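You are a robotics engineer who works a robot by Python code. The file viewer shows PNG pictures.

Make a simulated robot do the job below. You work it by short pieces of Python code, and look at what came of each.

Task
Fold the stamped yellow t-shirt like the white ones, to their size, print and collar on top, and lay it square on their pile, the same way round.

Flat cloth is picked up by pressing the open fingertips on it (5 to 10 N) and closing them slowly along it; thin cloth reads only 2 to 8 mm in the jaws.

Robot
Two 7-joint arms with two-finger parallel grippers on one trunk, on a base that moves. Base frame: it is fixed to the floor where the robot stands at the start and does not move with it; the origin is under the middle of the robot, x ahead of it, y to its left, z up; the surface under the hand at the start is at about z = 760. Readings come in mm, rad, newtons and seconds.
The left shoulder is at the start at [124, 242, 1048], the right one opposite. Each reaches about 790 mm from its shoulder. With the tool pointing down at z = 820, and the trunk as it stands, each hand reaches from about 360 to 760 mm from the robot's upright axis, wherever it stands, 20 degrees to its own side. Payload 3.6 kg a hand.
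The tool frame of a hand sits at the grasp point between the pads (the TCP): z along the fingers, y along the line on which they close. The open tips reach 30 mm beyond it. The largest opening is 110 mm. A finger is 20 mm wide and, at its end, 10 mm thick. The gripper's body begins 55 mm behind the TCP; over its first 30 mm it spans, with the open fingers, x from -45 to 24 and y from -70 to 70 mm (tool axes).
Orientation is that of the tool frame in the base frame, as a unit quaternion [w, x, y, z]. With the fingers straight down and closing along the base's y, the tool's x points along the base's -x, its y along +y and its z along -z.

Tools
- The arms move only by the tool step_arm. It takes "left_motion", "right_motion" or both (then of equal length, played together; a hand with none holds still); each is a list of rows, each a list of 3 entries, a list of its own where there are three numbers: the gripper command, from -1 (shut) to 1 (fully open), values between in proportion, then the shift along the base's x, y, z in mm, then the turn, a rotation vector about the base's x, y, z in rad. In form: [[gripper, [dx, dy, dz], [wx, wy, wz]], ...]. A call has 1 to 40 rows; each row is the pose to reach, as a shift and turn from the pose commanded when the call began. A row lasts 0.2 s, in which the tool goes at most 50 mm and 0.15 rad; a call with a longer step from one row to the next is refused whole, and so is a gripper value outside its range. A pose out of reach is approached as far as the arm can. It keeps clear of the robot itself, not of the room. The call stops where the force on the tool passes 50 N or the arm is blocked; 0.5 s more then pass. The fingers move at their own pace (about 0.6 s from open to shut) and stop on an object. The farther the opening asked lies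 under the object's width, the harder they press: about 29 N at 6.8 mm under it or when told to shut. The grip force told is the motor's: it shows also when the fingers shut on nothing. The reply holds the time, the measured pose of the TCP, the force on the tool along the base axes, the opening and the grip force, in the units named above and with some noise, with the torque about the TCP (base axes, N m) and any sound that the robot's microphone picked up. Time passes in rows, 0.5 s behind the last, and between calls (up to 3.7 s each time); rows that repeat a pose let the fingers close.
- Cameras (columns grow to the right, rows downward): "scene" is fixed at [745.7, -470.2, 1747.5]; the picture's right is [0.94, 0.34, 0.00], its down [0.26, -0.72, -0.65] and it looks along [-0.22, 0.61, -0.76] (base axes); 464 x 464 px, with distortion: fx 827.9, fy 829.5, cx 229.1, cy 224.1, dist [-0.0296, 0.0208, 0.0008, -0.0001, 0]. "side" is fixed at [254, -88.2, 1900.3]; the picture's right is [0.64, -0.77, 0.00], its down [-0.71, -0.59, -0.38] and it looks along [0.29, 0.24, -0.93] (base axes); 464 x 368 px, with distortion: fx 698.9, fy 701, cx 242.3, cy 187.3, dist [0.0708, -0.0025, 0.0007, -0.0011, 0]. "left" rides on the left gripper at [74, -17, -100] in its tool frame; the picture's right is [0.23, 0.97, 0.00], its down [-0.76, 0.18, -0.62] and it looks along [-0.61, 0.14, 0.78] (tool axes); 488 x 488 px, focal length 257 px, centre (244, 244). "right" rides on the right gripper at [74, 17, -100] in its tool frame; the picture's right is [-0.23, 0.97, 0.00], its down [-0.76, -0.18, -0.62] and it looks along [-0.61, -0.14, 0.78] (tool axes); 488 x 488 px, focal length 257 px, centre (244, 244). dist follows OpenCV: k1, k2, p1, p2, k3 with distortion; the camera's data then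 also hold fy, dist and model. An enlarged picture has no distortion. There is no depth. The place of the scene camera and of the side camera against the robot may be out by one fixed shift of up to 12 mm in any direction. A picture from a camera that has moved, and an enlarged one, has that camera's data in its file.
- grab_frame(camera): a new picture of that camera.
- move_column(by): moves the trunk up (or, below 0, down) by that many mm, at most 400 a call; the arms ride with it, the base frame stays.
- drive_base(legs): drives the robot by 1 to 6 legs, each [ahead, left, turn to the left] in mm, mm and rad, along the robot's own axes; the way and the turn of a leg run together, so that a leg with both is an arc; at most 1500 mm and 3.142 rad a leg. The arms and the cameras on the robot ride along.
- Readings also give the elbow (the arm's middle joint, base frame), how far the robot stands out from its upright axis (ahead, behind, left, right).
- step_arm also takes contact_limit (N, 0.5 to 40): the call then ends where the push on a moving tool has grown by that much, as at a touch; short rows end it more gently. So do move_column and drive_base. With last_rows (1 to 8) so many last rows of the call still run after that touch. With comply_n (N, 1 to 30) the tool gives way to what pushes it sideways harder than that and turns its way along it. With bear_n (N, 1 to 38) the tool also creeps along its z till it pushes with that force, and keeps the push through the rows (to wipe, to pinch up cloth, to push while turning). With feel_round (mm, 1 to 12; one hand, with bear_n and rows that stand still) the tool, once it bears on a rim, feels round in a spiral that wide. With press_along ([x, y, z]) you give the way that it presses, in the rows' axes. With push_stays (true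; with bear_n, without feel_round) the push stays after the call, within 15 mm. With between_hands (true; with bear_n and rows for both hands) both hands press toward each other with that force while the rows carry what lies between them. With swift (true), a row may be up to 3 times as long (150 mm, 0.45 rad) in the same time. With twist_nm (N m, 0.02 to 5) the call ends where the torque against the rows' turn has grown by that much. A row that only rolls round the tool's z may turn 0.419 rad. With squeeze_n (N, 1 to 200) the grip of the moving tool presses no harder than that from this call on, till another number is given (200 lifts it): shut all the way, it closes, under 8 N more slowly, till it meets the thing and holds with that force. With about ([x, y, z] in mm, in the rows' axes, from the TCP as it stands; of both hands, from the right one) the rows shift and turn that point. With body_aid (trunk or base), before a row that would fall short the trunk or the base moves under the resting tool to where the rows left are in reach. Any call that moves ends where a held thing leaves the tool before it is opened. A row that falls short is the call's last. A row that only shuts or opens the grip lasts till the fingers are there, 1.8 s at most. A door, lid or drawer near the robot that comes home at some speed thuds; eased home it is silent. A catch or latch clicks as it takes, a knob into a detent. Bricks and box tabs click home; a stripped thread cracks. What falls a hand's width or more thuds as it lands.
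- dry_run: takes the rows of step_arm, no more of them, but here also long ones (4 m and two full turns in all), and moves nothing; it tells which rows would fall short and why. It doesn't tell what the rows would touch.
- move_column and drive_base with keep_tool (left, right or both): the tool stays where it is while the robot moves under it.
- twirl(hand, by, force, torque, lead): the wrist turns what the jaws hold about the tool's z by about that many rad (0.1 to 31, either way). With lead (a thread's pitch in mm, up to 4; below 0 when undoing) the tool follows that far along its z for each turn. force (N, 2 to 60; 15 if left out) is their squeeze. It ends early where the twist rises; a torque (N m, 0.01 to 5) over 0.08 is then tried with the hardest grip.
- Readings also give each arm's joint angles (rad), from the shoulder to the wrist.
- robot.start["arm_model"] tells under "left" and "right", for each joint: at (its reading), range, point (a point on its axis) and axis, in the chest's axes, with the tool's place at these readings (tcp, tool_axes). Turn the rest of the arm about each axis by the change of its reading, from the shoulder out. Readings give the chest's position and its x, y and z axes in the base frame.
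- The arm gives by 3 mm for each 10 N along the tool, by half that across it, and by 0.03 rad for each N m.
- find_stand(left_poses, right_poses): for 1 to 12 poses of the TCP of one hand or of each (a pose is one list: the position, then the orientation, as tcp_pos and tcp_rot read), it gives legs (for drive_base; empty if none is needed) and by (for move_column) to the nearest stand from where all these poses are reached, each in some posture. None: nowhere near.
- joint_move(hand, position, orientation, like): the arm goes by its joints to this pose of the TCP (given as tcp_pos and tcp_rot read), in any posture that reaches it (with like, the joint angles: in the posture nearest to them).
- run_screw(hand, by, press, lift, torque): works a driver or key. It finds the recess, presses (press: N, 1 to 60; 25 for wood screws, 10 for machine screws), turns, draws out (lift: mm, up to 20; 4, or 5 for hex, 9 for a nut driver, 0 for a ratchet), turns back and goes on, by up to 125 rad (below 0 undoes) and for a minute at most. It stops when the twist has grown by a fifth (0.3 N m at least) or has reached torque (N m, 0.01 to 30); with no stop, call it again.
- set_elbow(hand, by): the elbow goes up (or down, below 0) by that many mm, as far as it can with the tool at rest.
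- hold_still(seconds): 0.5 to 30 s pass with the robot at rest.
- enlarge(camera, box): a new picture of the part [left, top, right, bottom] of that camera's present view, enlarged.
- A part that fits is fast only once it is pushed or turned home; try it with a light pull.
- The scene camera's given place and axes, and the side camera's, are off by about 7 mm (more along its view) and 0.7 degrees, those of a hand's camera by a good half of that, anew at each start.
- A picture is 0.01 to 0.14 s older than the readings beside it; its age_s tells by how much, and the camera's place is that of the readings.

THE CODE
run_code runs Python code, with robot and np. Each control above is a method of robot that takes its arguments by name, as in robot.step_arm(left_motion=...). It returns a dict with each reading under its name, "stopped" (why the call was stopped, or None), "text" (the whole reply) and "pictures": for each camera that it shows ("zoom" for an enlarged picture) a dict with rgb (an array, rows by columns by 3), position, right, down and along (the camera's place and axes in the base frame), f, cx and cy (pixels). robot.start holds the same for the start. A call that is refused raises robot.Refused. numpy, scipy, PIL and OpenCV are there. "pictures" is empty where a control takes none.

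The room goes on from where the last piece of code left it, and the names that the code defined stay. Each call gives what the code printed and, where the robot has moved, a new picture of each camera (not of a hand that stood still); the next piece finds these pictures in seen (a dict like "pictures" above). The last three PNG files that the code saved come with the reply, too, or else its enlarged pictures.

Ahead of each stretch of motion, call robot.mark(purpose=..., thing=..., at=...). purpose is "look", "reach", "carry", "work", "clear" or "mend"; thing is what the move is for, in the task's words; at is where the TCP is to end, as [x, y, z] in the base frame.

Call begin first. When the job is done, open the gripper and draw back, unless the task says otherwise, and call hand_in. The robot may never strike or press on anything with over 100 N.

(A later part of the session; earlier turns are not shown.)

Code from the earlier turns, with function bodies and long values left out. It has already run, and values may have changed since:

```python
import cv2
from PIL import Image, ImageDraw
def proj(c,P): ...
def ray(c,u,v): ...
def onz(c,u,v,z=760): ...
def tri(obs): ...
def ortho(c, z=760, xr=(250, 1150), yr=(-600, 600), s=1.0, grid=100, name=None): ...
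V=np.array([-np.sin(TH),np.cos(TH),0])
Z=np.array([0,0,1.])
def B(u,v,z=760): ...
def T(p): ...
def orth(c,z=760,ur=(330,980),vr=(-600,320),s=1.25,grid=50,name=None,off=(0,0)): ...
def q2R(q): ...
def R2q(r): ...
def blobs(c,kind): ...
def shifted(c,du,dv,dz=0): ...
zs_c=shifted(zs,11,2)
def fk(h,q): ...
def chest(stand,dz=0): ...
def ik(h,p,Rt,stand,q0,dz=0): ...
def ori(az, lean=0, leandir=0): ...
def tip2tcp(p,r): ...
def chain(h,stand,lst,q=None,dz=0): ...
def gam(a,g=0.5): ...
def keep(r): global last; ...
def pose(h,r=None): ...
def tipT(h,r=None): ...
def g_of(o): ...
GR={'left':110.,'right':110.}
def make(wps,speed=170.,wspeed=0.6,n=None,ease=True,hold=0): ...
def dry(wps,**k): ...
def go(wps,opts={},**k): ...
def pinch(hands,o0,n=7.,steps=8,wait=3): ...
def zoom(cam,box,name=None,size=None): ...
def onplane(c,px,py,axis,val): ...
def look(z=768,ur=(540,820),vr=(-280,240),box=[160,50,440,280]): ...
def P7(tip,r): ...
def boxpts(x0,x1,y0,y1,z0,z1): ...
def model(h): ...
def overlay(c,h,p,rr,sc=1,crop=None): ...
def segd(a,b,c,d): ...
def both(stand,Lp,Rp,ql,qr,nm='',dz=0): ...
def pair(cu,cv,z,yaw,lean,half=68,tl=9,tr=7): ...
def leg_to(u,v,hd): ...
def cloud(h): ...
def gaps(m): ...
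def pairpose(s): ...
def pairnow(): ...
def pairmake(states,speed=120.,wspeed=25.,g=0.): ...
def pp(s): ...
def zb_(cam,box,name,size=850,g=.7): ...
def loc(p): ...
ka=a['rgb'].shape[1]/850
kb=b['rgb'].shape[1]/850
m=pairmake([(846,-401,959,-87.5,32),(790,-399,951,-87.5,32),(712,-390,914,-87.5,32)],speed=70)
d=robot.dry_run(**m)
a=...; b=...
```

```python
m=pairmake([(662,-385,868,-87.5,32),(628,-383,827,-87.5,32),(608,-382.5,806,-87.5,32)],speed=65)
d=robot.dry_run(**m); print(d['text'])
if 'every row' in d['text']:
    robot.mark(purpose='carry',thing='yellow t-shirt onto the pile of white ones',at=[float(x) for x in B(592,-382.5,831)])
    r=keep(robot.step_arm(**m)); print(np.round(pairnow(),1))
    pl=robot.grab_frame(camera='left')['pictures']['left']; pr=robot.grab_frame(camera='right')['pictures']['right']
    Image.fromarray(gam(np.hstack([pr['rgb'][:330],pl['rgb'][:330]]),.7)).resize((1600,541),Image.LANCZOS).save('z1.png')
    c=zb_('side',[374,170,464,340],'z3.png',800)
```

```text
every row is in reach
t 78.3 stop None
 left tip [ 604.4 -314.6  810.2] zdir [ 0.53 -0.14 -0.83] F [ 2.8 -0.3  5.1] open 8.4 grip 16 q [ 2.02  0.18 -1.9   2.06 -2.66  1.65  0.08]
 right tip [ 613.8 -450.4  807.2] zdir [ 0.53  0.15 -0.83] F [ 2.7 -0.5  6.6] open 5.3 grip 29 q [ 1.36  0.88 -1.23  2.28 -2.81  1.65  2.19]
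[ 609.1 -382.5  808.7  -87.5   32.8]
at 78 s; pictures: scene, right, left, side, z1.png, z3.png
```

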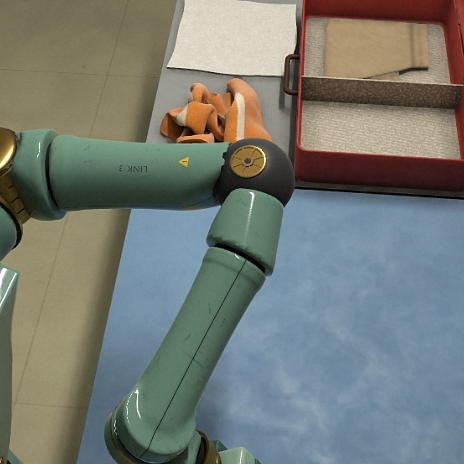

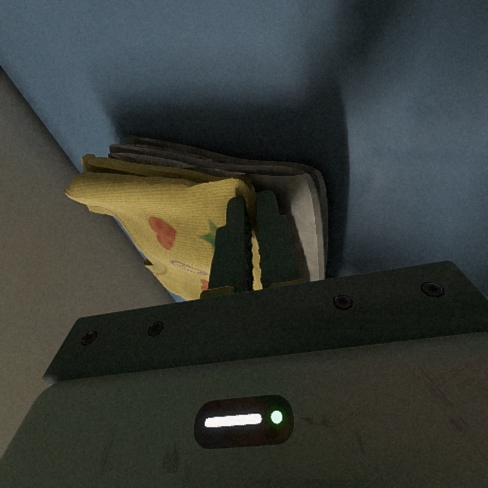

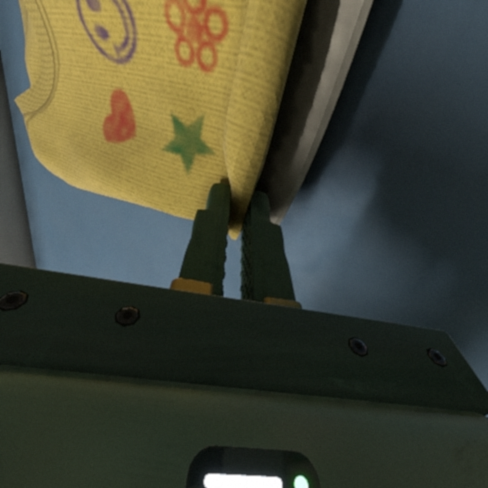

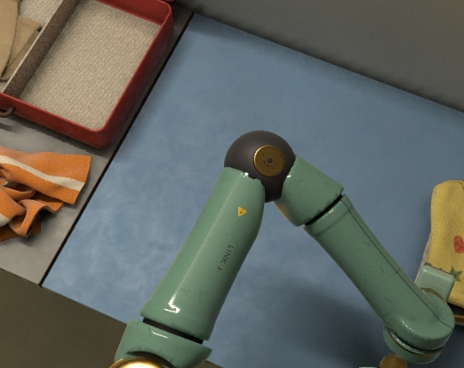

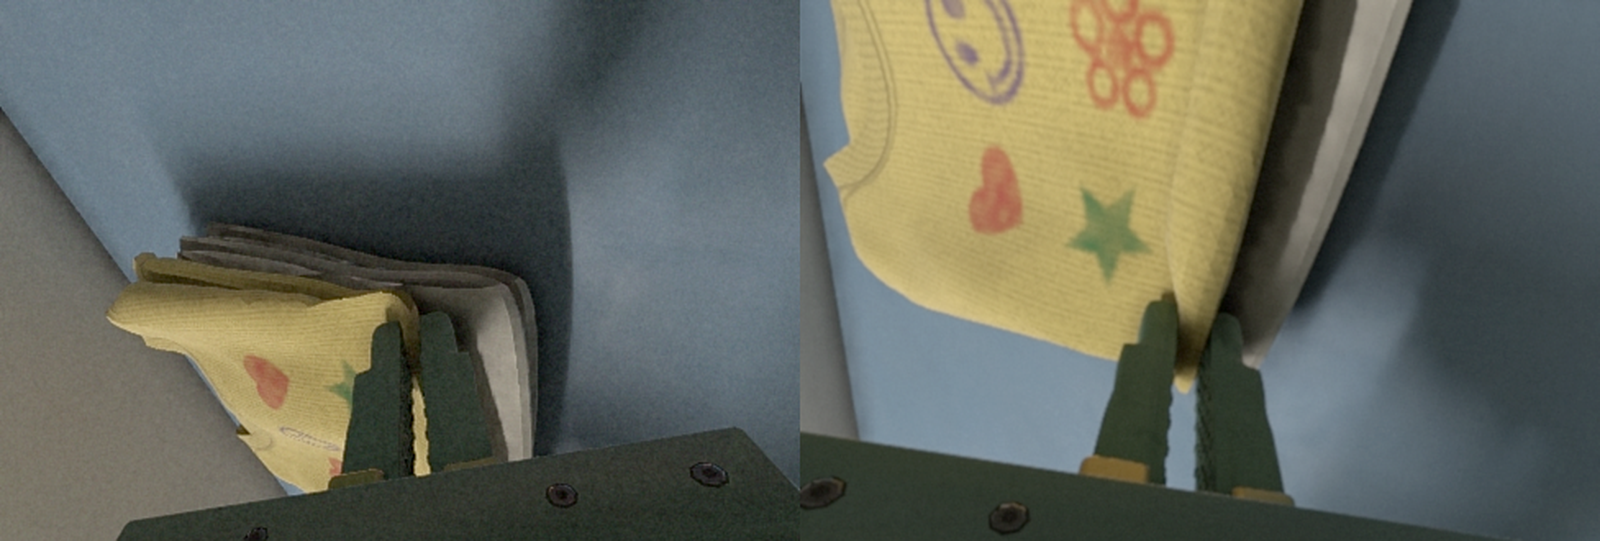

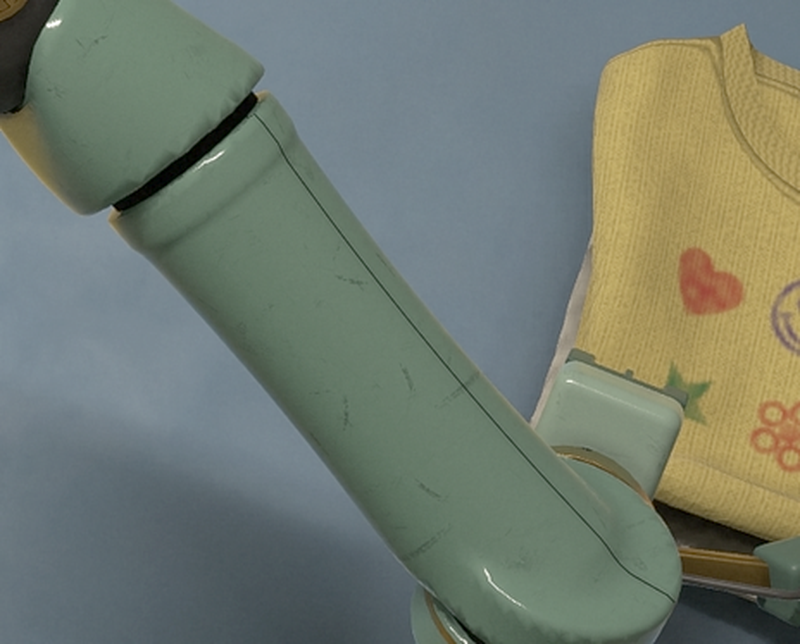

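```python
zl=zoom('left',[0,0,300,260]); zr3=zoom('right',[50,120,340,310]); cs=shifted(c,11,0)
Image.fromarray(gam(zr3['rgb'],.6)).resize((1000,1000),Image.LANCZOS).save('z1.png')
Image.fromarray(gam(zl['rgb'],.8)).resize((900,900),Image.LANCZOS).save('z2.png')
kc=c['rgb'].shape[1]/800
for nm,ps,pl_ in [('heart',(709,283),(119,118)),('star',(685,392),(188,142)),('collar tip',(742,26),(15,100))]:
    p,e=tri([(cs,ps[0]*kc,ps[1]*kc),(pl,*pl_)]); print(nm,np.round(T(p)),e)
a1=orth(cs,z=820,ur=(540,860),vr=(-420,-220),s=2.5,grid=20);b1=orth(zs_c,z=788,ur=(540,860),vr=(-420,-220),s=2.5,grid=20);c1=orth(pl,z=820,ur=(540,860),vr=(-420,-220),s=2.5,grid=20)
Image.fromarray(np.hstack([a1,b1,c1])).save('o.png')
```

```text
heart [ 683. -337.  832.] [array([ 4.3, -0.5]), array([2.9, 5.6])]
star [ 634. -340.  831.] [array([ 2. , -0.8]), array([1.9, 2.8])]
collar tip [ 802. -316.  830.] [array([ 5.6, -0. ]), array([3.5, 5.9])]
at 78 s; pictures: z1.png, z2.png, o.png
```

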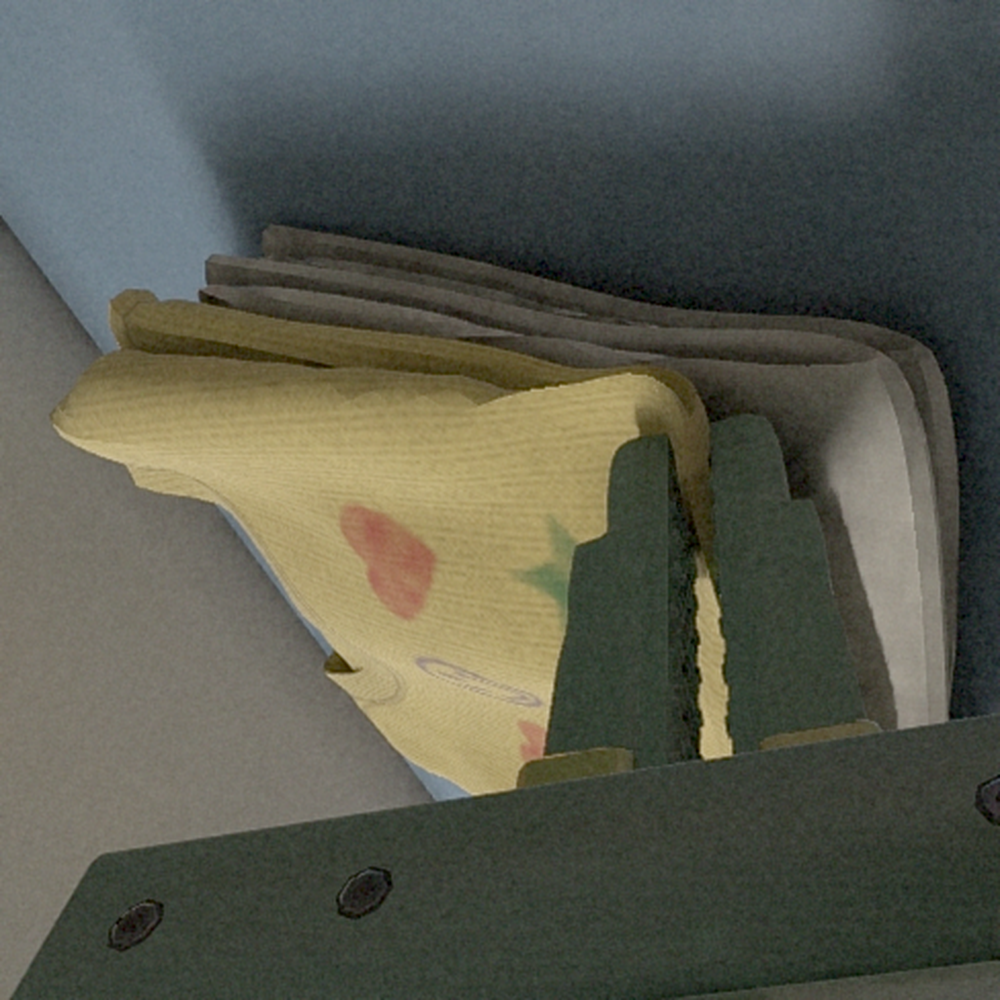

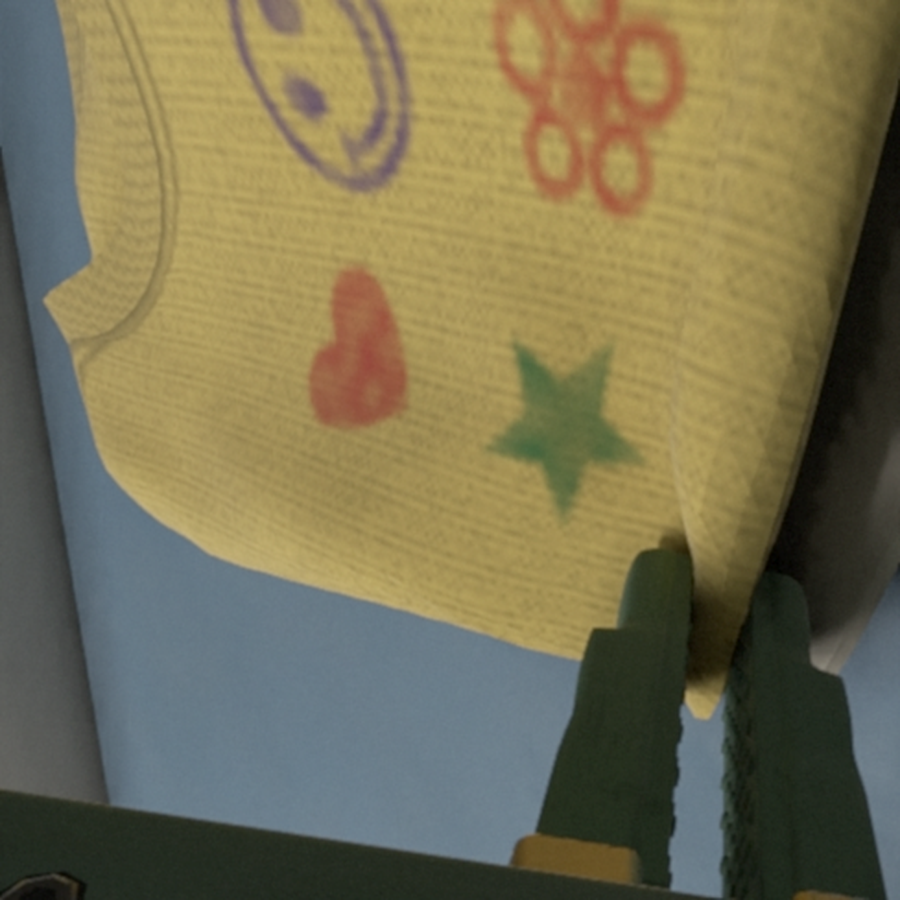

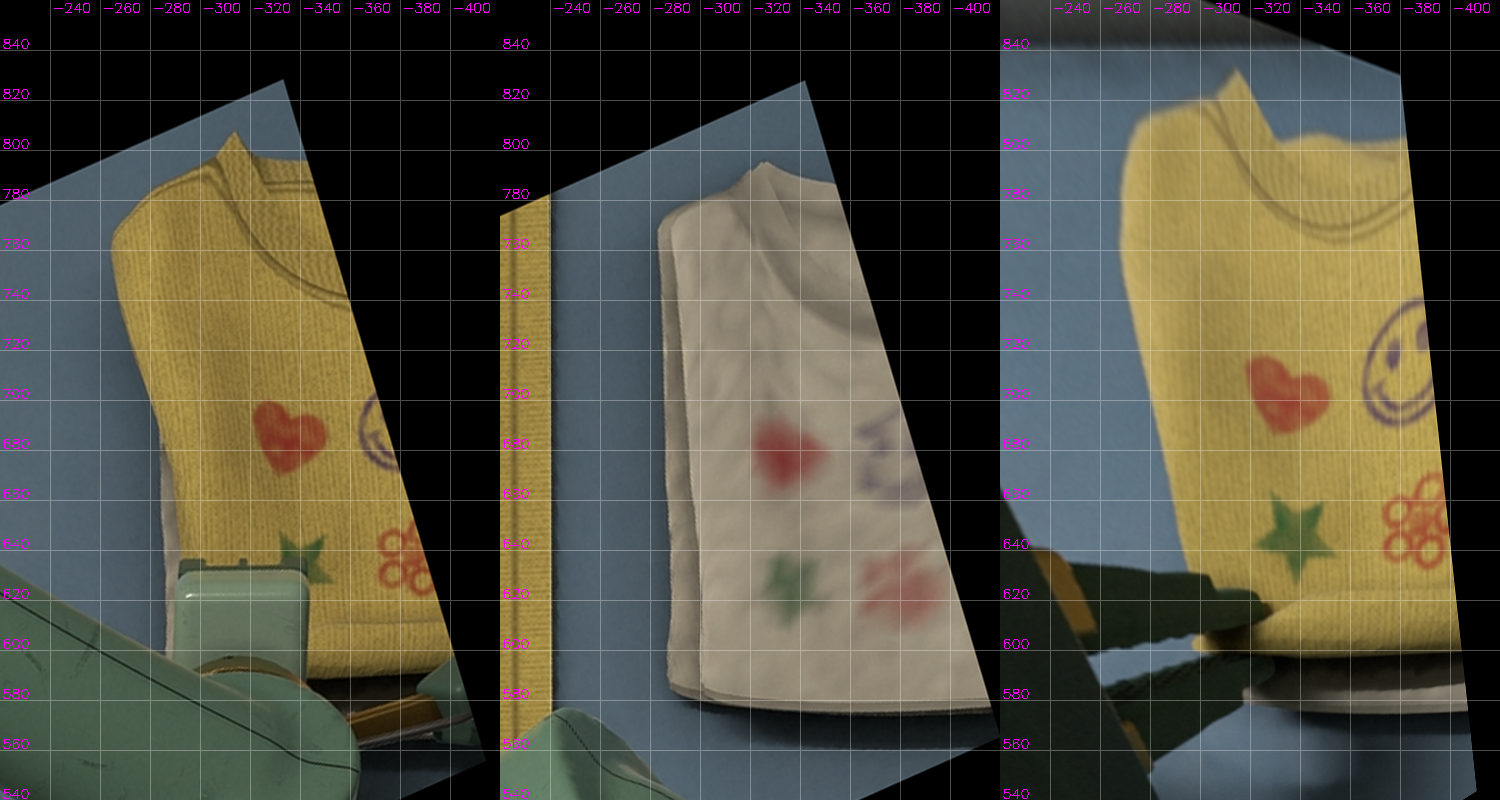

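```python
k3=zr3['rgb'].shape[1]/1000
print(zr3['rgb'].shape, T(zr3['position']))
for nm,px,con in [('white low corner',(268,228),('z',762)),('white top corner',(202,295),('u',779)),('white top mid',(207,260),('u',779)),('hem corner',(125,292),('z',792)),('hem corner',(125,292),('z',798)),('hem corner',(125,292),('u',795)),
                  ('shoulder top',(52,420),('u',790)),('shoulder top',(52,420),('u',800)),('shoulder low',(100,355),('u',790)),('collar R',(135,485),('u',810)),('collar L',(325,668),('u',804)),('heart R',(390,560),('u',690)),('smiley',(478,680),('u',688)),('side mid',(330,370),('z',810)),('fold corner',(650,378),('z',812))]:
    print(nm,con,np.round(onplane(zr3,px[0]*k3,px[1]*k3,*con)))
```

```text
(488, 488, 3) [ 537.56151672 -544.04368918  899.5       ]
white low corner ('z', 762) [ 766. -459.  762.]
white top corner ('u', 779) [ 779. -450.  782.]
white top mid ('u', 779) [ 779. -456.  776.]
hem corner ('z', 792) [ 797. -454.  792.]
hem corner ('z', 798) [ 783. -459.  798.]
hem corner ('u', 795) [ 795. -455.  793.]
shoulder top ('u', 790) [ 790. -440.  830.]
shoulder top ('u', 800) [ 800. -436.  827.]
shoulder low ('u', 790) [ 790. -447.  810.]
collar R ('u', 810) [ 810. -403.  818.]
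collar L ('u', 804) [ 804. -302.  807.]
heart R ('u', 690) [ 690. -414.  820.]
smiley ('u', 688) [ 688. -365.  816.]
side mid ('z', 810) [ 691. -459.  810.]
fold corner ('z', 812) [ 609. -473.  812.]
at 78 s; pictures: none, as the robot has not moved
```

```python
m=pairmake([(602,-382.5,816,-87.7,32)],speed=25)
m1={k:list(v) for k,v in m.items()}
for k in m1:
    g,d,w=m1[k][-1]
    m1[k]+=[[g_of(16),[d[0],d[1],d[2]+1],w],[g_of(26),[d[0],d[1],d[2]+3],w],[g_of(26),[d[0],d[1],d[2]+3],w]]
d=robot.dry_run(**m1); print(len(m1['left_motion']),d['text'])
if 'every row' in d['text']:
    robot.mark(purpose='carry',thing='yellow t-shirt, square on the pile of white ones',at=[float(x) for x in B(586,-382.5,841)])
    r=keep(robot.step_arm(**m1)); GR['left']=GR['right']=26.
    tl,tr=tipT('left'),tipT('right'); rl,rr=pose('left')[1],pose('right')[1]
    W={'left':[(tl+[-24,4,24],rl,28),((600,-300,890),ori(-88,22,0),28),((690,-290,935),ori(-88,12,0),28)],
       'right':[(tr+[-24,-4,24],rr,28),((600,-470,895),ori(-88,22,0),50),((670,-490,975),ori(-88,12,35),90)]}
    m,_=make(W,speed=110); print(gaps(m)); d=dry(W,speed=110)
    if 'every row' in d['text']:
        robot.mark(purpose='clear',thing='yellow t-shirt on the pile',at=[float(x) for x in B(684,-290,964)])
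        r=go(W,speed=110)
```

```text
8 every row is in reach
t 80.1 stop None
 left tip [ 597.9 -314.   819.4] zdir [ 0.52 -0.14 -0.84] F [-0.1  0.  -0.3] open 25.5 grip 0 q [ 2.04  0.19 -1.87  2.08 -2.62  1.66  0.06]
 right tip [ 604.3 -451.2  813.5] zdir [ 0.51  0.13 -0.85] F [-0.4 -1.1 -0.7] open 25.8 grip 0 q [ 1.4   0.87 -1.23  2.3  -2.79  1.72  2.19]
[32. 35. 36. 32. 29. 30. 39. 47. 54. 61. 66. 68.]
12 rows: every row is in reach
t 83.1 stop None
 left tip [ 689.8 -289.7  934.3] zdir [ 0.21 -0.   -0.98] F [-0.2 -0.   0.2] open 28.5 grip 0 q [ 2.21  0.21 -1.72  1.47 -2.    1.8  -0.73]
 right tip [ 670.1 -490.1  975.1] zdir [ 0.17  0.12 -0.98] F [-0.8 -0.4 -0.5] open 90.8 grip 0 q [ 1.94  0.66 -1.22  1.61 -2.31  2.19  1.59]
at 83 s; pictures: scene, right, left, side
```

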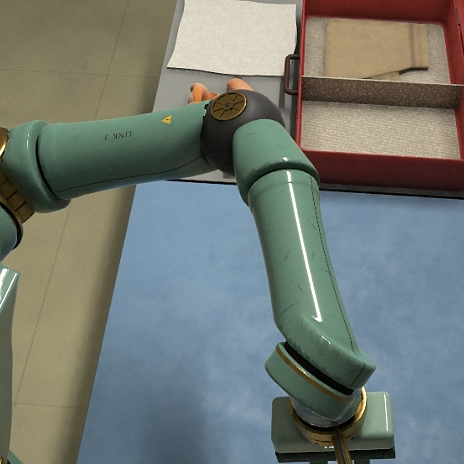

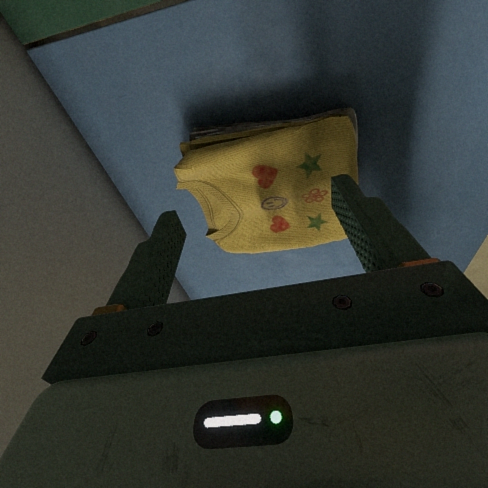

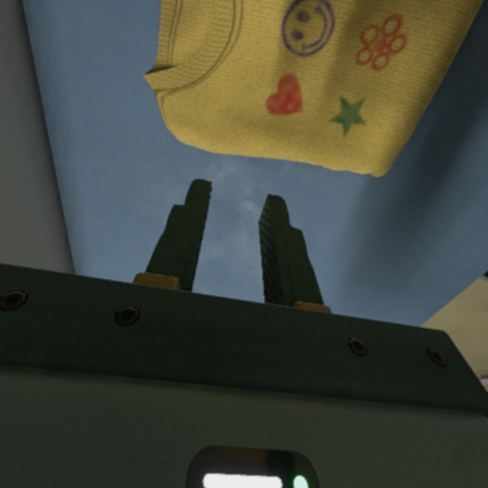

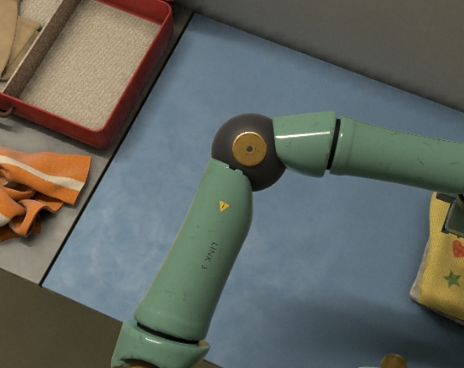

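```python
P8=dict(seen)
zr4=zoom('right',[160,80,380,280]); zl4=zoom('left',[130,0,488,200]); zs4=shifted(zoom('side',[384,170,464,340]),11,0)
Image.fromarray(gam(zr4['rgb'],.6)).resize((1000,1000),Image.LANCZOS).save('z1.png')
Image.fromarray(gam(zs4['rgb'],.8)).resize((900,725),Image.LANCZOS).save('z2.png')
def cent(c,kind):
    hsv=cv2.cvtColor(c['rgb'],cv2.COLOR_RGB2HSV).astype(int); h,s,v=hsv[...,0],hsv[...,1],hsv[...,2]
    m=((h>33)&(h<80)&(s>60)) if kind=='g' else ((h<13)&(s>110))
    m=cv2.morphologyEx(m.astype(np.uint8),cv2.MORPH_OPEN,np.ones((3,3),np.uint8))
    n,l,st,ce=cv2.connectedComponentsWithStats(m); return [(np.round(ce[i],1),st[i,4],np.round(T(onz(c,*ce[i],820)))) for i in range(1,n) if st[i,4]>60]
for nm,c in (('R',zr4),('L',zl4),('S',zs4)):
    for k in 'gr': print(nm,k,cent(c,k))
kw=dict(ur=(540,850),vr=(-510,-240),s=2.1,grid=20)
Image.fromarray(gam(np.hstack([orth(zr4,z=818,**kw),orth(zl4,z=818,**kw),orth(zs4,z=818,**kw)]),.75)).save('o.png')
```

```text
R g [(array([334.5, 213.2]), np.int32(664), array([ 628., -422.,  820.])), (array([447.3, 317.5]), np.int32(7480), array([ 567., -347.,  820.])), (array([387.4, 301.4]), np.int32(99), array([ 600., -362.,  820.])), (array([404.7, 305.7]), np.int32(81), array([ 590., -358.,  820.])), (array([ 22.1, 391.3]), np.int32(6524), array([ 862., -297.,  820.])), (array([401.5, 322.9]), np.int32(62), array([ 591., -345.,  820.])), (array([345.7, 338. ]), np.int32(496), array([ 623., -336.,  820.])), (array([427.2, 349.1]), np.int32(143), array([ 575., -323.,  820.])), (array([422.4, 360.9]), np.int32(77), array([ 577., -313.,  820.])), (array([445.2, 393.1]), np.int32(263), array([ 561., -283.,  820.])), (array([462. , 422.6]), np.int32(269), array([ 547., -253.,  820.])), (array([484.6, 438. ]), np.int32(71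), array([ 530., -235.,  820.])), (array([463.8, 440.9]), np.int32(85), array([ 543., -232.,  820.]))]
R r [(array([232.4, 233.7]), np.int32(1730), array([ 682., -416.,  820.])), (array([264.3, 342.4]), np.int32(1049), array([ 673., -335.,  820.]))]
L g [(array([296.8, 157.1]), np.int32(791), array([ 636., -338.,  820.])), (array([ 70.2, 331.7]), np.int32(7400), array([ 758., -146.,  820.])), (array([212.1, 356.9]), np.int32(8143), array([ 628., -172.,  820.])), (array([ 10. , 399.7]), np.int32(65), array([816., -16., 820.])), (array([102.2, 454.3]), np.int32(13005), array([696.,  27., 820.])), (array([ 45.2, 410.8]), np.int32(63), array([773., -18., 820.])), (array([270.8, 454.1]), np.int32(82), array([525., -75., 820.])), (array([333. , 470.9]), np.int32(521), array([460., -82., 820.])), (array([414.1, 466.8]), np.int32(106), array([ 403., -126.,  820.])), (array([432.5, 463.8]), np.int32(82), array([ 393., -137.,  820.])), (array([267.4, 466. ]), np.int32(124), array([519., -55., 820.])), (array([370. , 474.4]), np.int32(675), array([428., -95., 820.])), (array([398.9, 471.4]), np.int32(155), array([ 409., -113.,  820.])), (array([269.4, 482.1]), np.int32(455), array([505., -29., 820.])), (array([442.8, 481.4]), np.int32(119), array([ 369., -120.,  820.]))]
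L r [(array([360.8,  41.7]), np.int32(257), array([ 632., -395.,  820.])), (array([320.9,  60.9]), np.int32(118), array([ 647., -383.,  820.])), (array([348.1,  65.7]), np.int32(319), array([ 633., -385.,  820.])), (array([332.6,  87.9]), np.int32(66), array([ 635., -374.,  820.])), (array([212.1, 132.4]), np.int32(1787), array([ 690., -336.,  820.]))]
S g [(array([88.9,  3.9]), np.int32(317), array([709., -75., 820.])), (array([139.3,   3. ]), np.int32(127), array([ 725., -109.,  820.])), (array([278.8,  18.2]), np.int32(3357), array([ 757., -210.,  820.])), (array([444.1,  52.7]), np.int32(192), array([ 780., -332.,  820.])), (array([424.5, 114.9]), np.int32(3074), array([ 727., -334.,  820.])), (array([392.7, 125.9]), np.int32(71), array([ 709., -315.,  820.])), (array([390.1, 238.7]), np.int32(408), array([ 627., -339.,  820.]))]
S r [(array([406.8, 174.8]), np.int32(936), array([ 677., -336.,  820.])), (array([454. , 266.7]), np.int32(185), array([ 626., -387.,  820.]))]
at 83 s; pictures: z1.png, z2.png, o.png
```

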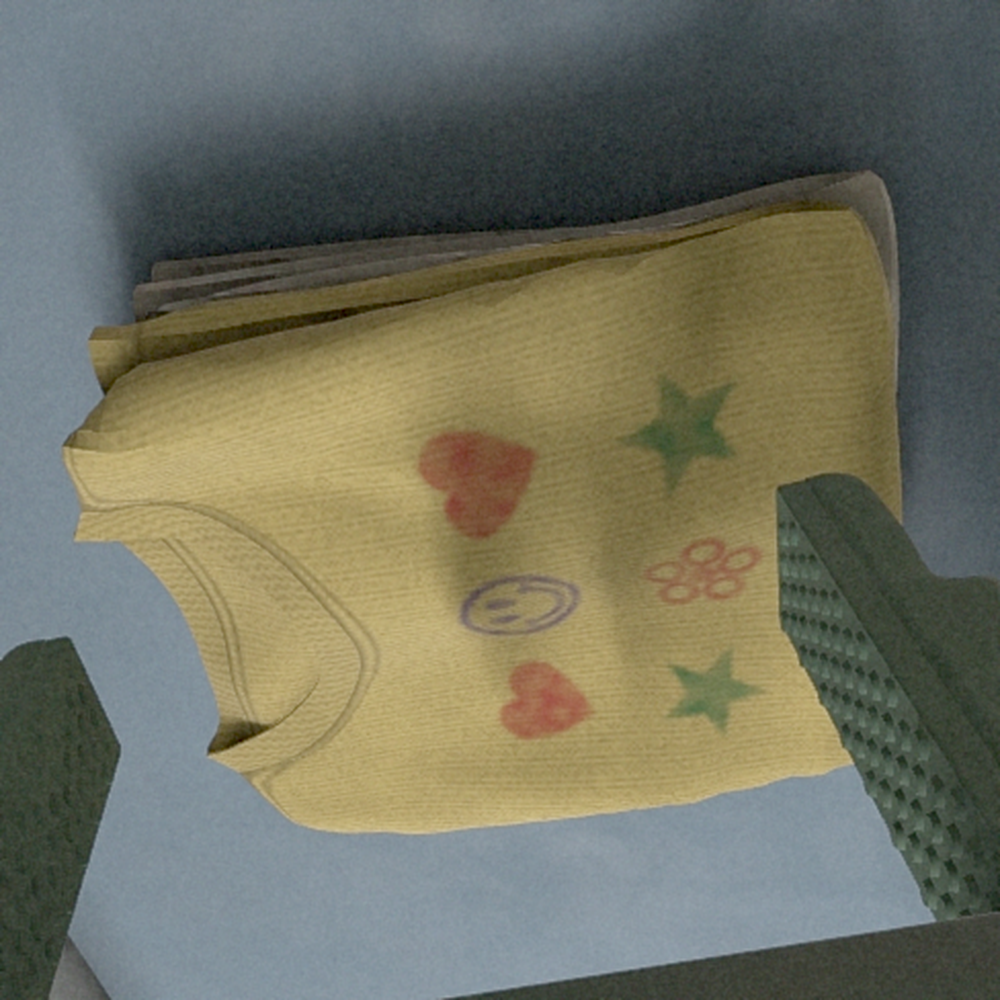

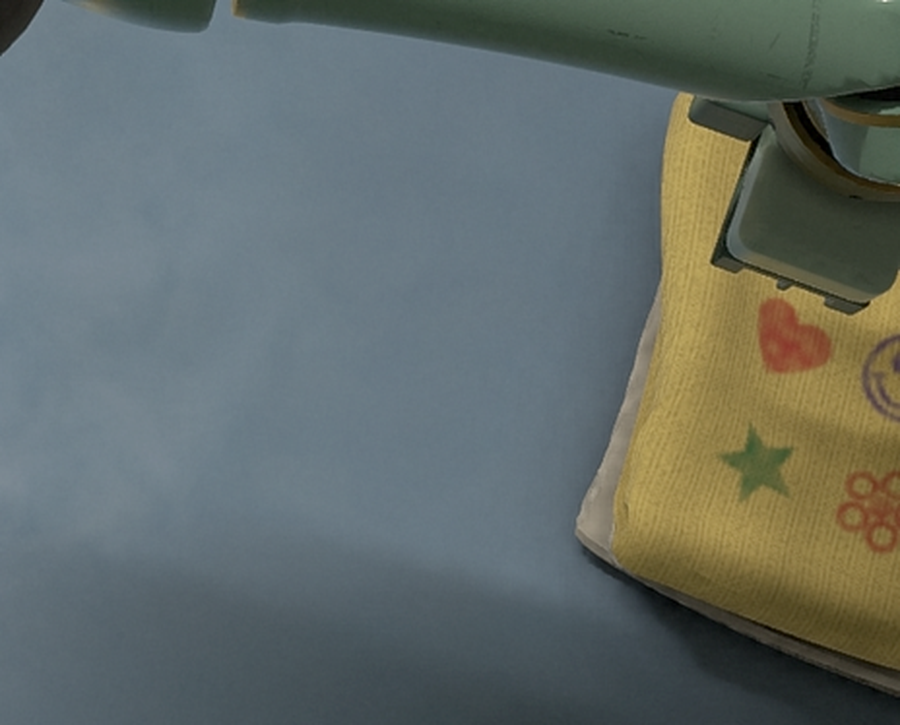

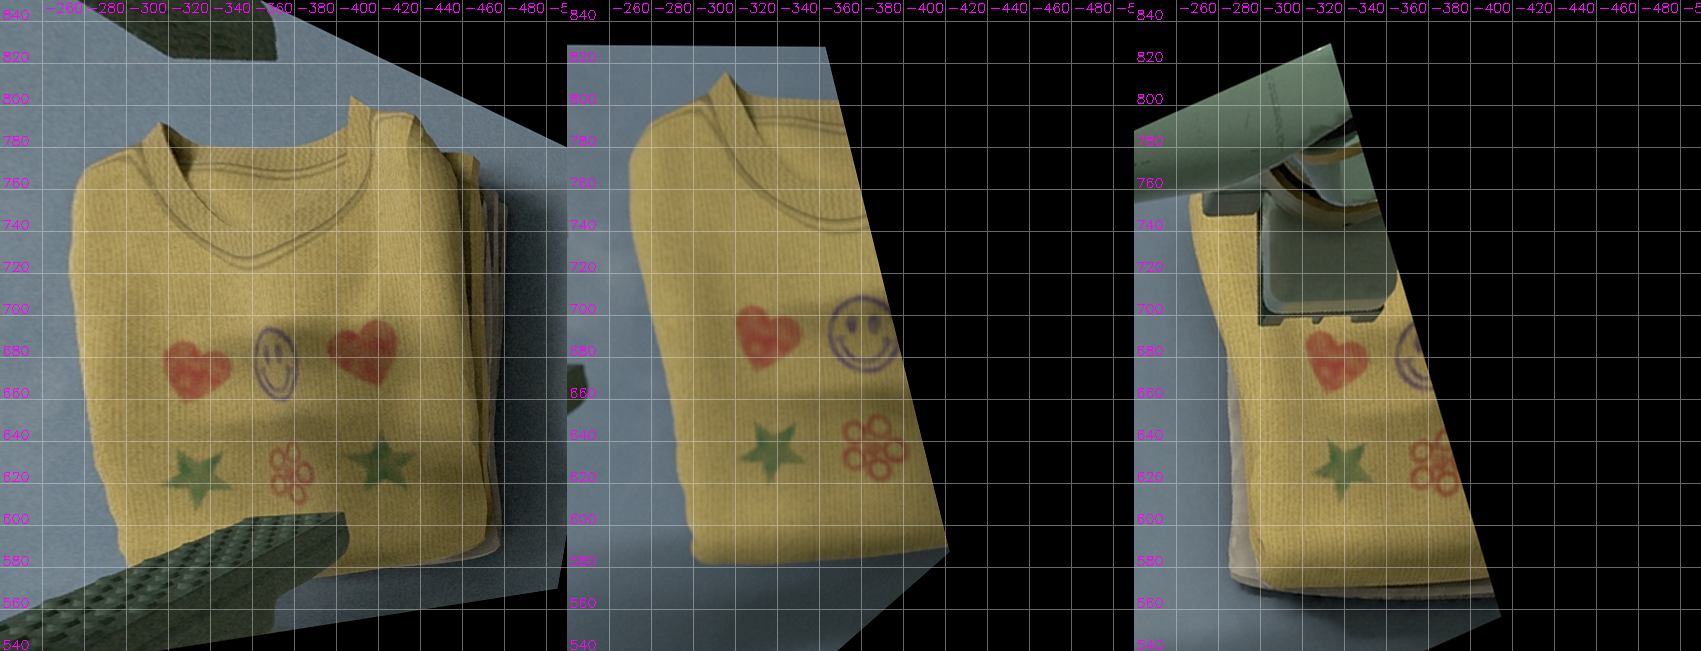

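```python
W={'left':[((730,-252,880),ori(-88,5,0),30),((742,-243,825),ori(-88,2,0),30),((742,-250,799),None,30)]}
W2={'left':[((742,-290,800),ori(-88,2,0),30)]}
d=dry(W,speed=110)
if 'every row' in d['text']:
    robot.mark(purpose='work',thing='square the yellow t-shirt on the pile: tuck in its left shoulder',at=[float(x) for x in B(741,-290,830)])
    m,g=make(W,speed=110)
    gl,dl,wl=m['left_motion'][-1]
    for k in range(1,8): m['left_motion'].append([gl,[float(x) for x in np.array(dl)+(-40*V+1*Z)*k/7],wl])
    r=keep(robot.step_arm(**m)); GR.update(g)
    zr5=zb_('right',[160,80,380,280],'z1.png',1000,.6); zl5=zb_('left',[60,0,440,280],'z2.png',900,.8)
```

```text
10 rows: every row is in reach
t 86.9 stop None
 left tip [ 741.9 -290.5  800.5] zdir [ 0.04  0.   -1.  ] F [-0.1  0.3 -0.1] open 28.5 grip 0 q [ 1.92  0.08 -1.8   1.03 -1.94  1.67 -0.98]
 right tip [ 670.1 -490.3  974.9] zdir [ 0.17  0.12 -0.98] F [-0.5 -0.1 -0.4] open 90.8 grip 0 q [ 1.94  0.66 -1.22  1.61 -2.32  2.19  1.59]
at 87 s; pictures: scene, left, side, z1.png, z2.png
```

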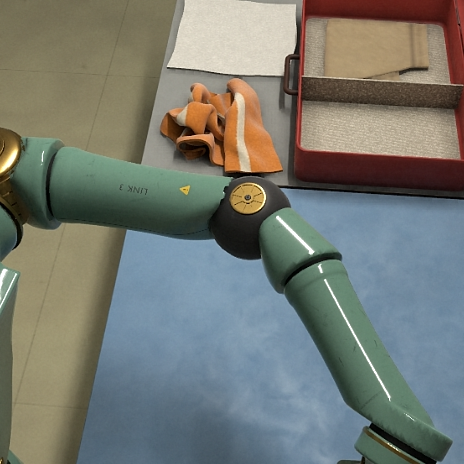

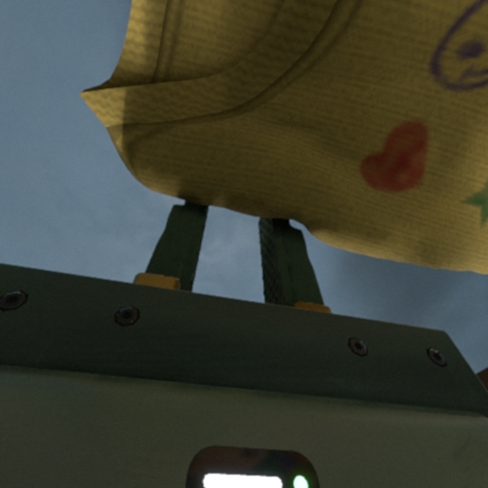

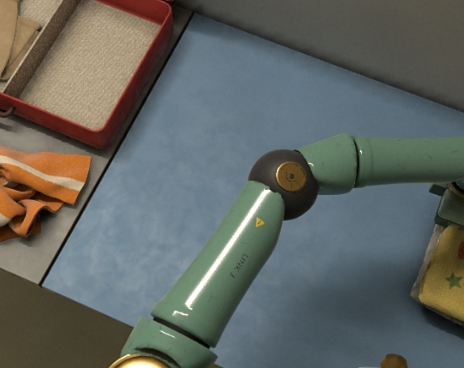

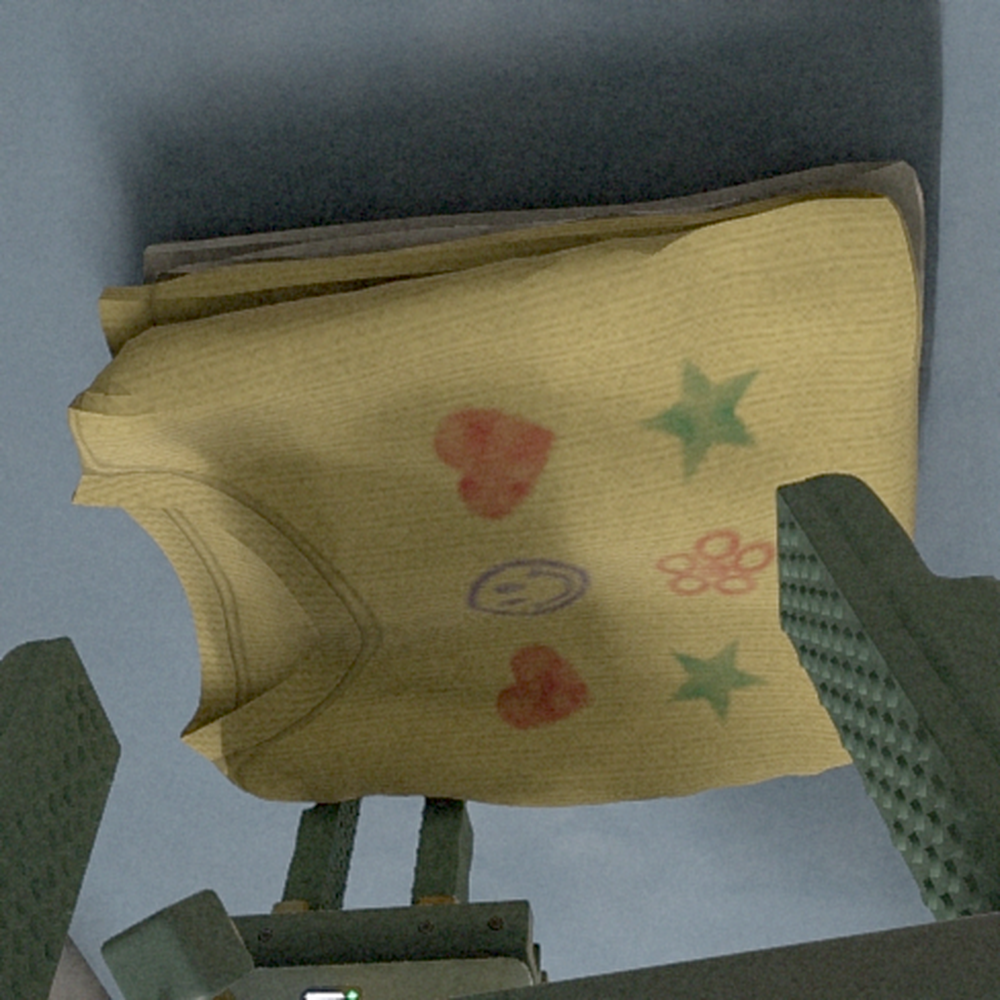

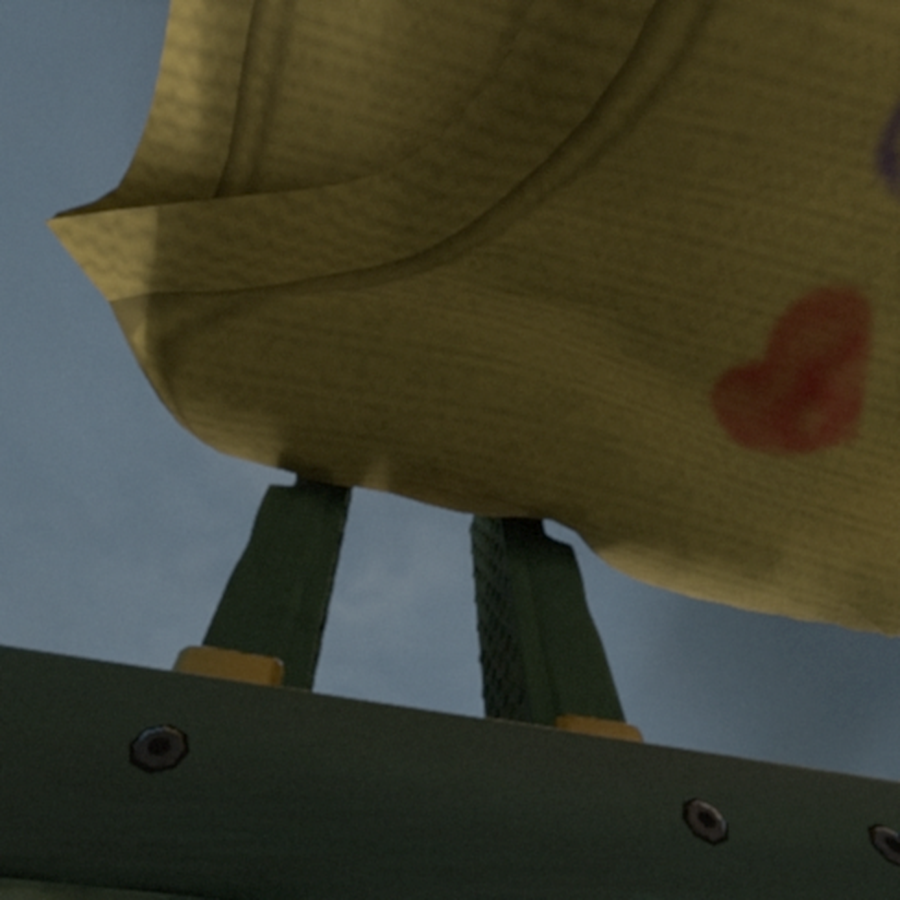

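```python
pr9=robot.grab_frame(camera='right')['pictures']['right']
print(P8['right']['position'],pr9['position'],P8['right']['along'],pr9['along'],P8['right']['age_s'],pr9['age_s'],zr4['f'],zr5['f'],zr4['cx'],zr5['cx'],zr4['cy'],zr5['cy'])
g1=cv2.cvtColor(gam(P8['right']['rgb'],.6),cv2.COLOR_RGB2GRAY); g2=cv2.cvtColor(gam(pr9['rgb'],.6),cv2.COLOR_RGB2GRAY)
Image.fromarray(np.dstack([g1,g2,g2])[:330]).resize((1464,990),Image.LANCZOS).save('z1.png')
zs9=shifted(zoom('side',[384,170,464,340]),11,0)
g1=cv2.cvtColor(zs4['rgb'],cv2.COLOR_RGB2GRAY); g2=cv2.cvtColor(zs9['rgb'],cv2.COLOR_RGB2GRAY)
Image.fromarray(np.dstack([g1,g2,g2])).resize((900,725),Image.LANCZOS).save('z2.png')
kw=dict(ur=(540,850),vr=(-420,-240),s=2.5,grid=20)
Image.fromarray(gam(np.hstack([orth(zs_c,z=780,**kw),orth(zs4,z=780,**kw),orth(zs9,z=780,**kw)]),.75)).save('o.png')
```

```text
[ 765.4 -389.8 1091.6] [ 765.4 -389.9 1091.3] [ 0.0486  0.7392 -0.6717] [ 0.0496  0.7392 -0.6717] 0.019 0.029 570.2 570.2 186.3 186.3 386.0 386.0
at 87 s; pictures: z1.png, z2.png, o.png
```

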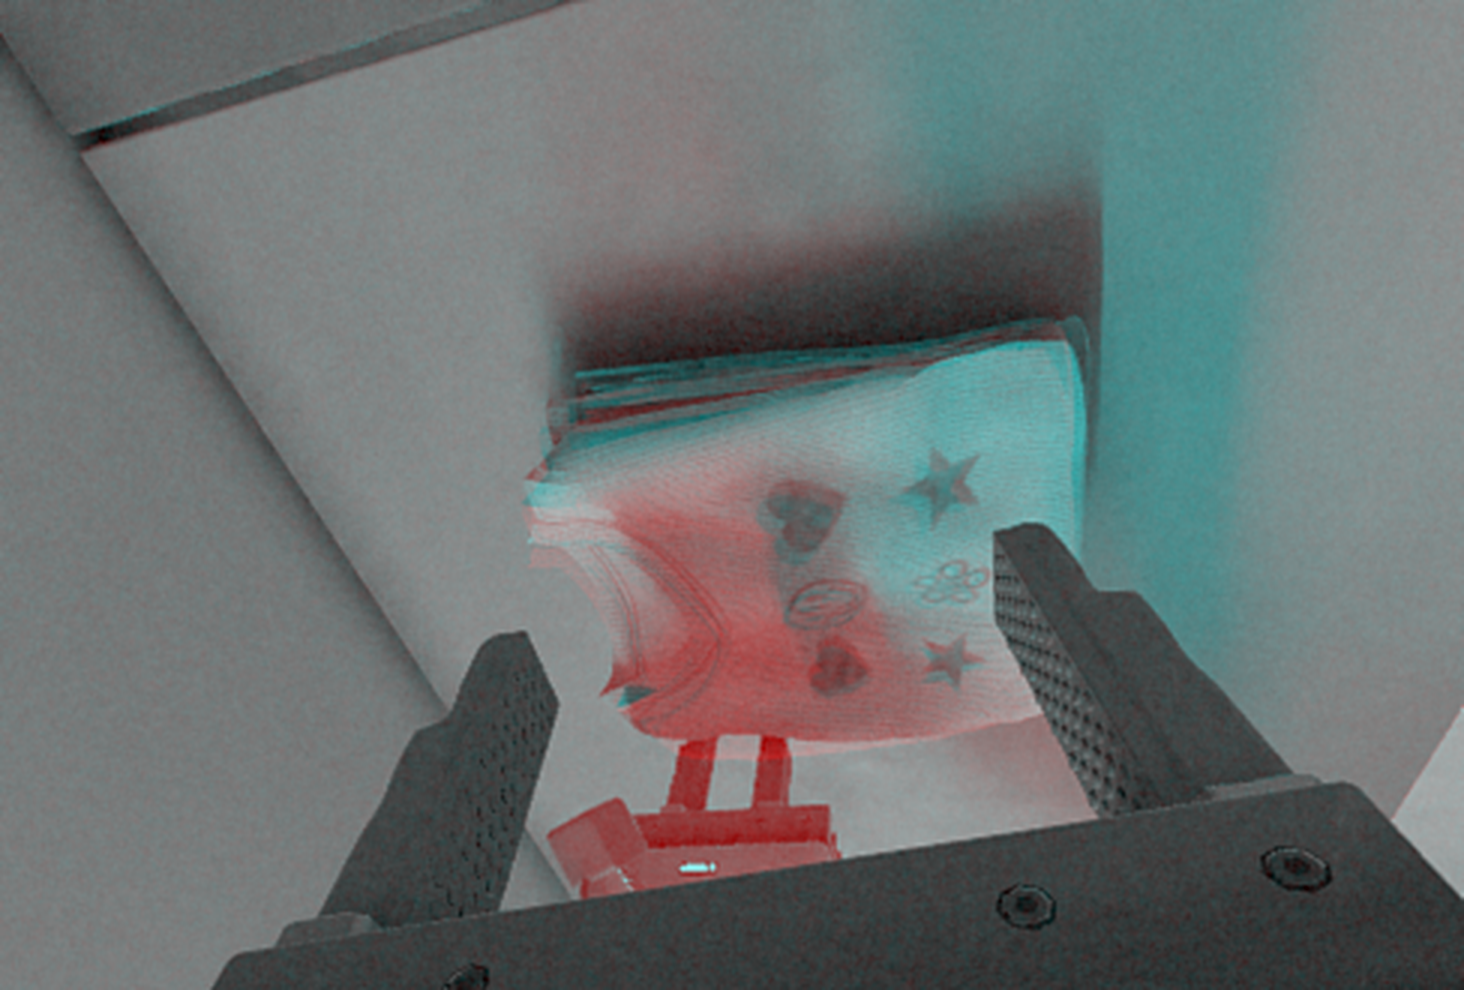

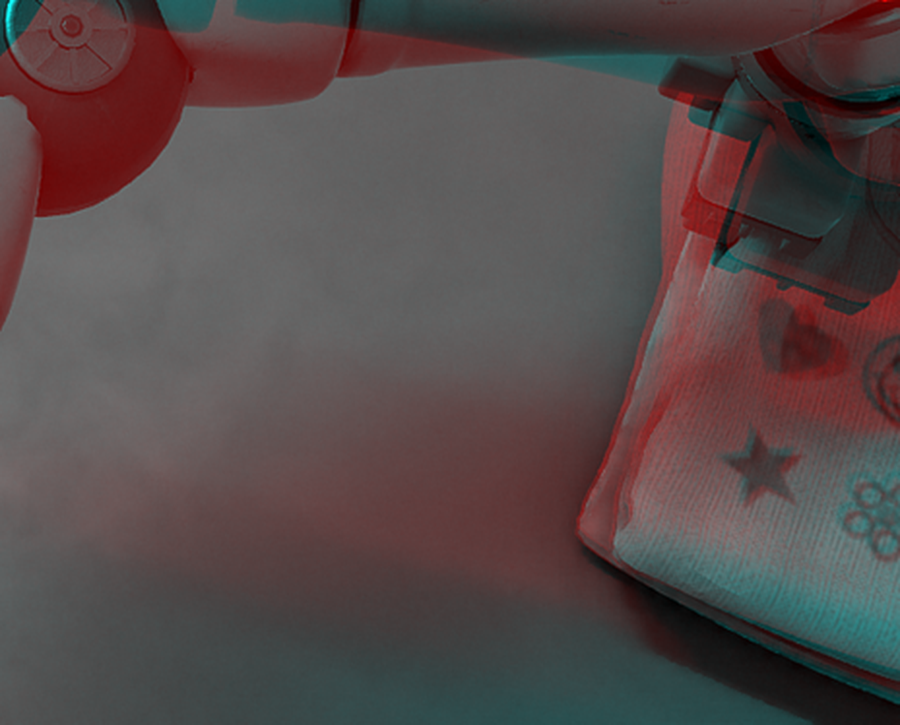

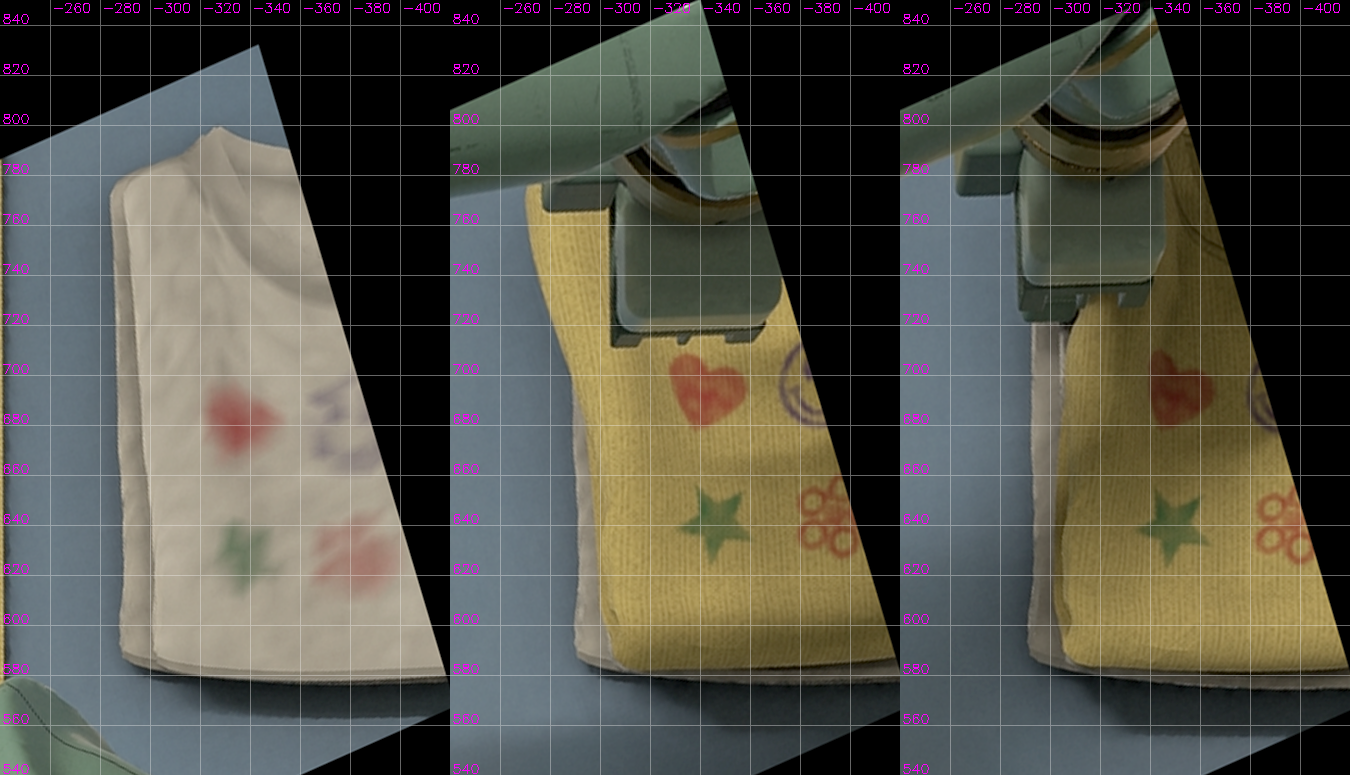

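```python
W={'left':[((741,-262,812),None,30),((720,-235,880),ori(-88,6,0),60),((660,-215,985),ori(-88,10,0),110)]}
d=dry(W,speed=120)
if 'every row' in d['text']:
    robot.mark(purpose='clear',thing='yellow t-shirt on the pile',at=[float(x) for x in B(655,-215,1015)])
    r=go(W,speed=120)
    zr6=zb_('right',[160,80,380,280],'z1.png',1000,.6); zs6=shifted(zb_('side',[384,170,464,340],'z2.png',900,.8),11,0); pl6=robot.grab_frame(camera='left')['pictures']['left']
    kw=dict(ur=(540,850),vr=(-510,-240),s=2.1,grid=20)
    Image.fromarray(gam(np.hstack([orth(zr6,z=818,**kw),orth(pl6,z=818,**kw),orth(zs6,z=818,**kw)]),.75)).save('o.png')
```

```text
12 rows: every row is in reach
t 89.7 stop None
 left tip [ 659.9 -214.5  984.8] zdir [ 0.17  0.   -0.99] F [ 0.1 -0.   0.2] open 109.8 grip 0 q [ 2.33  0.44 -1.69  1.69 -1.93  1.91 -0.8 ]
 right tip [ 670.1 -490.   975. ] zdir [ 0.17  0.12 -0.98] F [-0.7 -0.2 -0.2] open 90.8 grip 0 q [ 1.93  0.66 -1.22  1.61 -2.32  2.19  1.59]
at 90 s; pictures: scene, left, side, z1.png, z2.png, o.png
```

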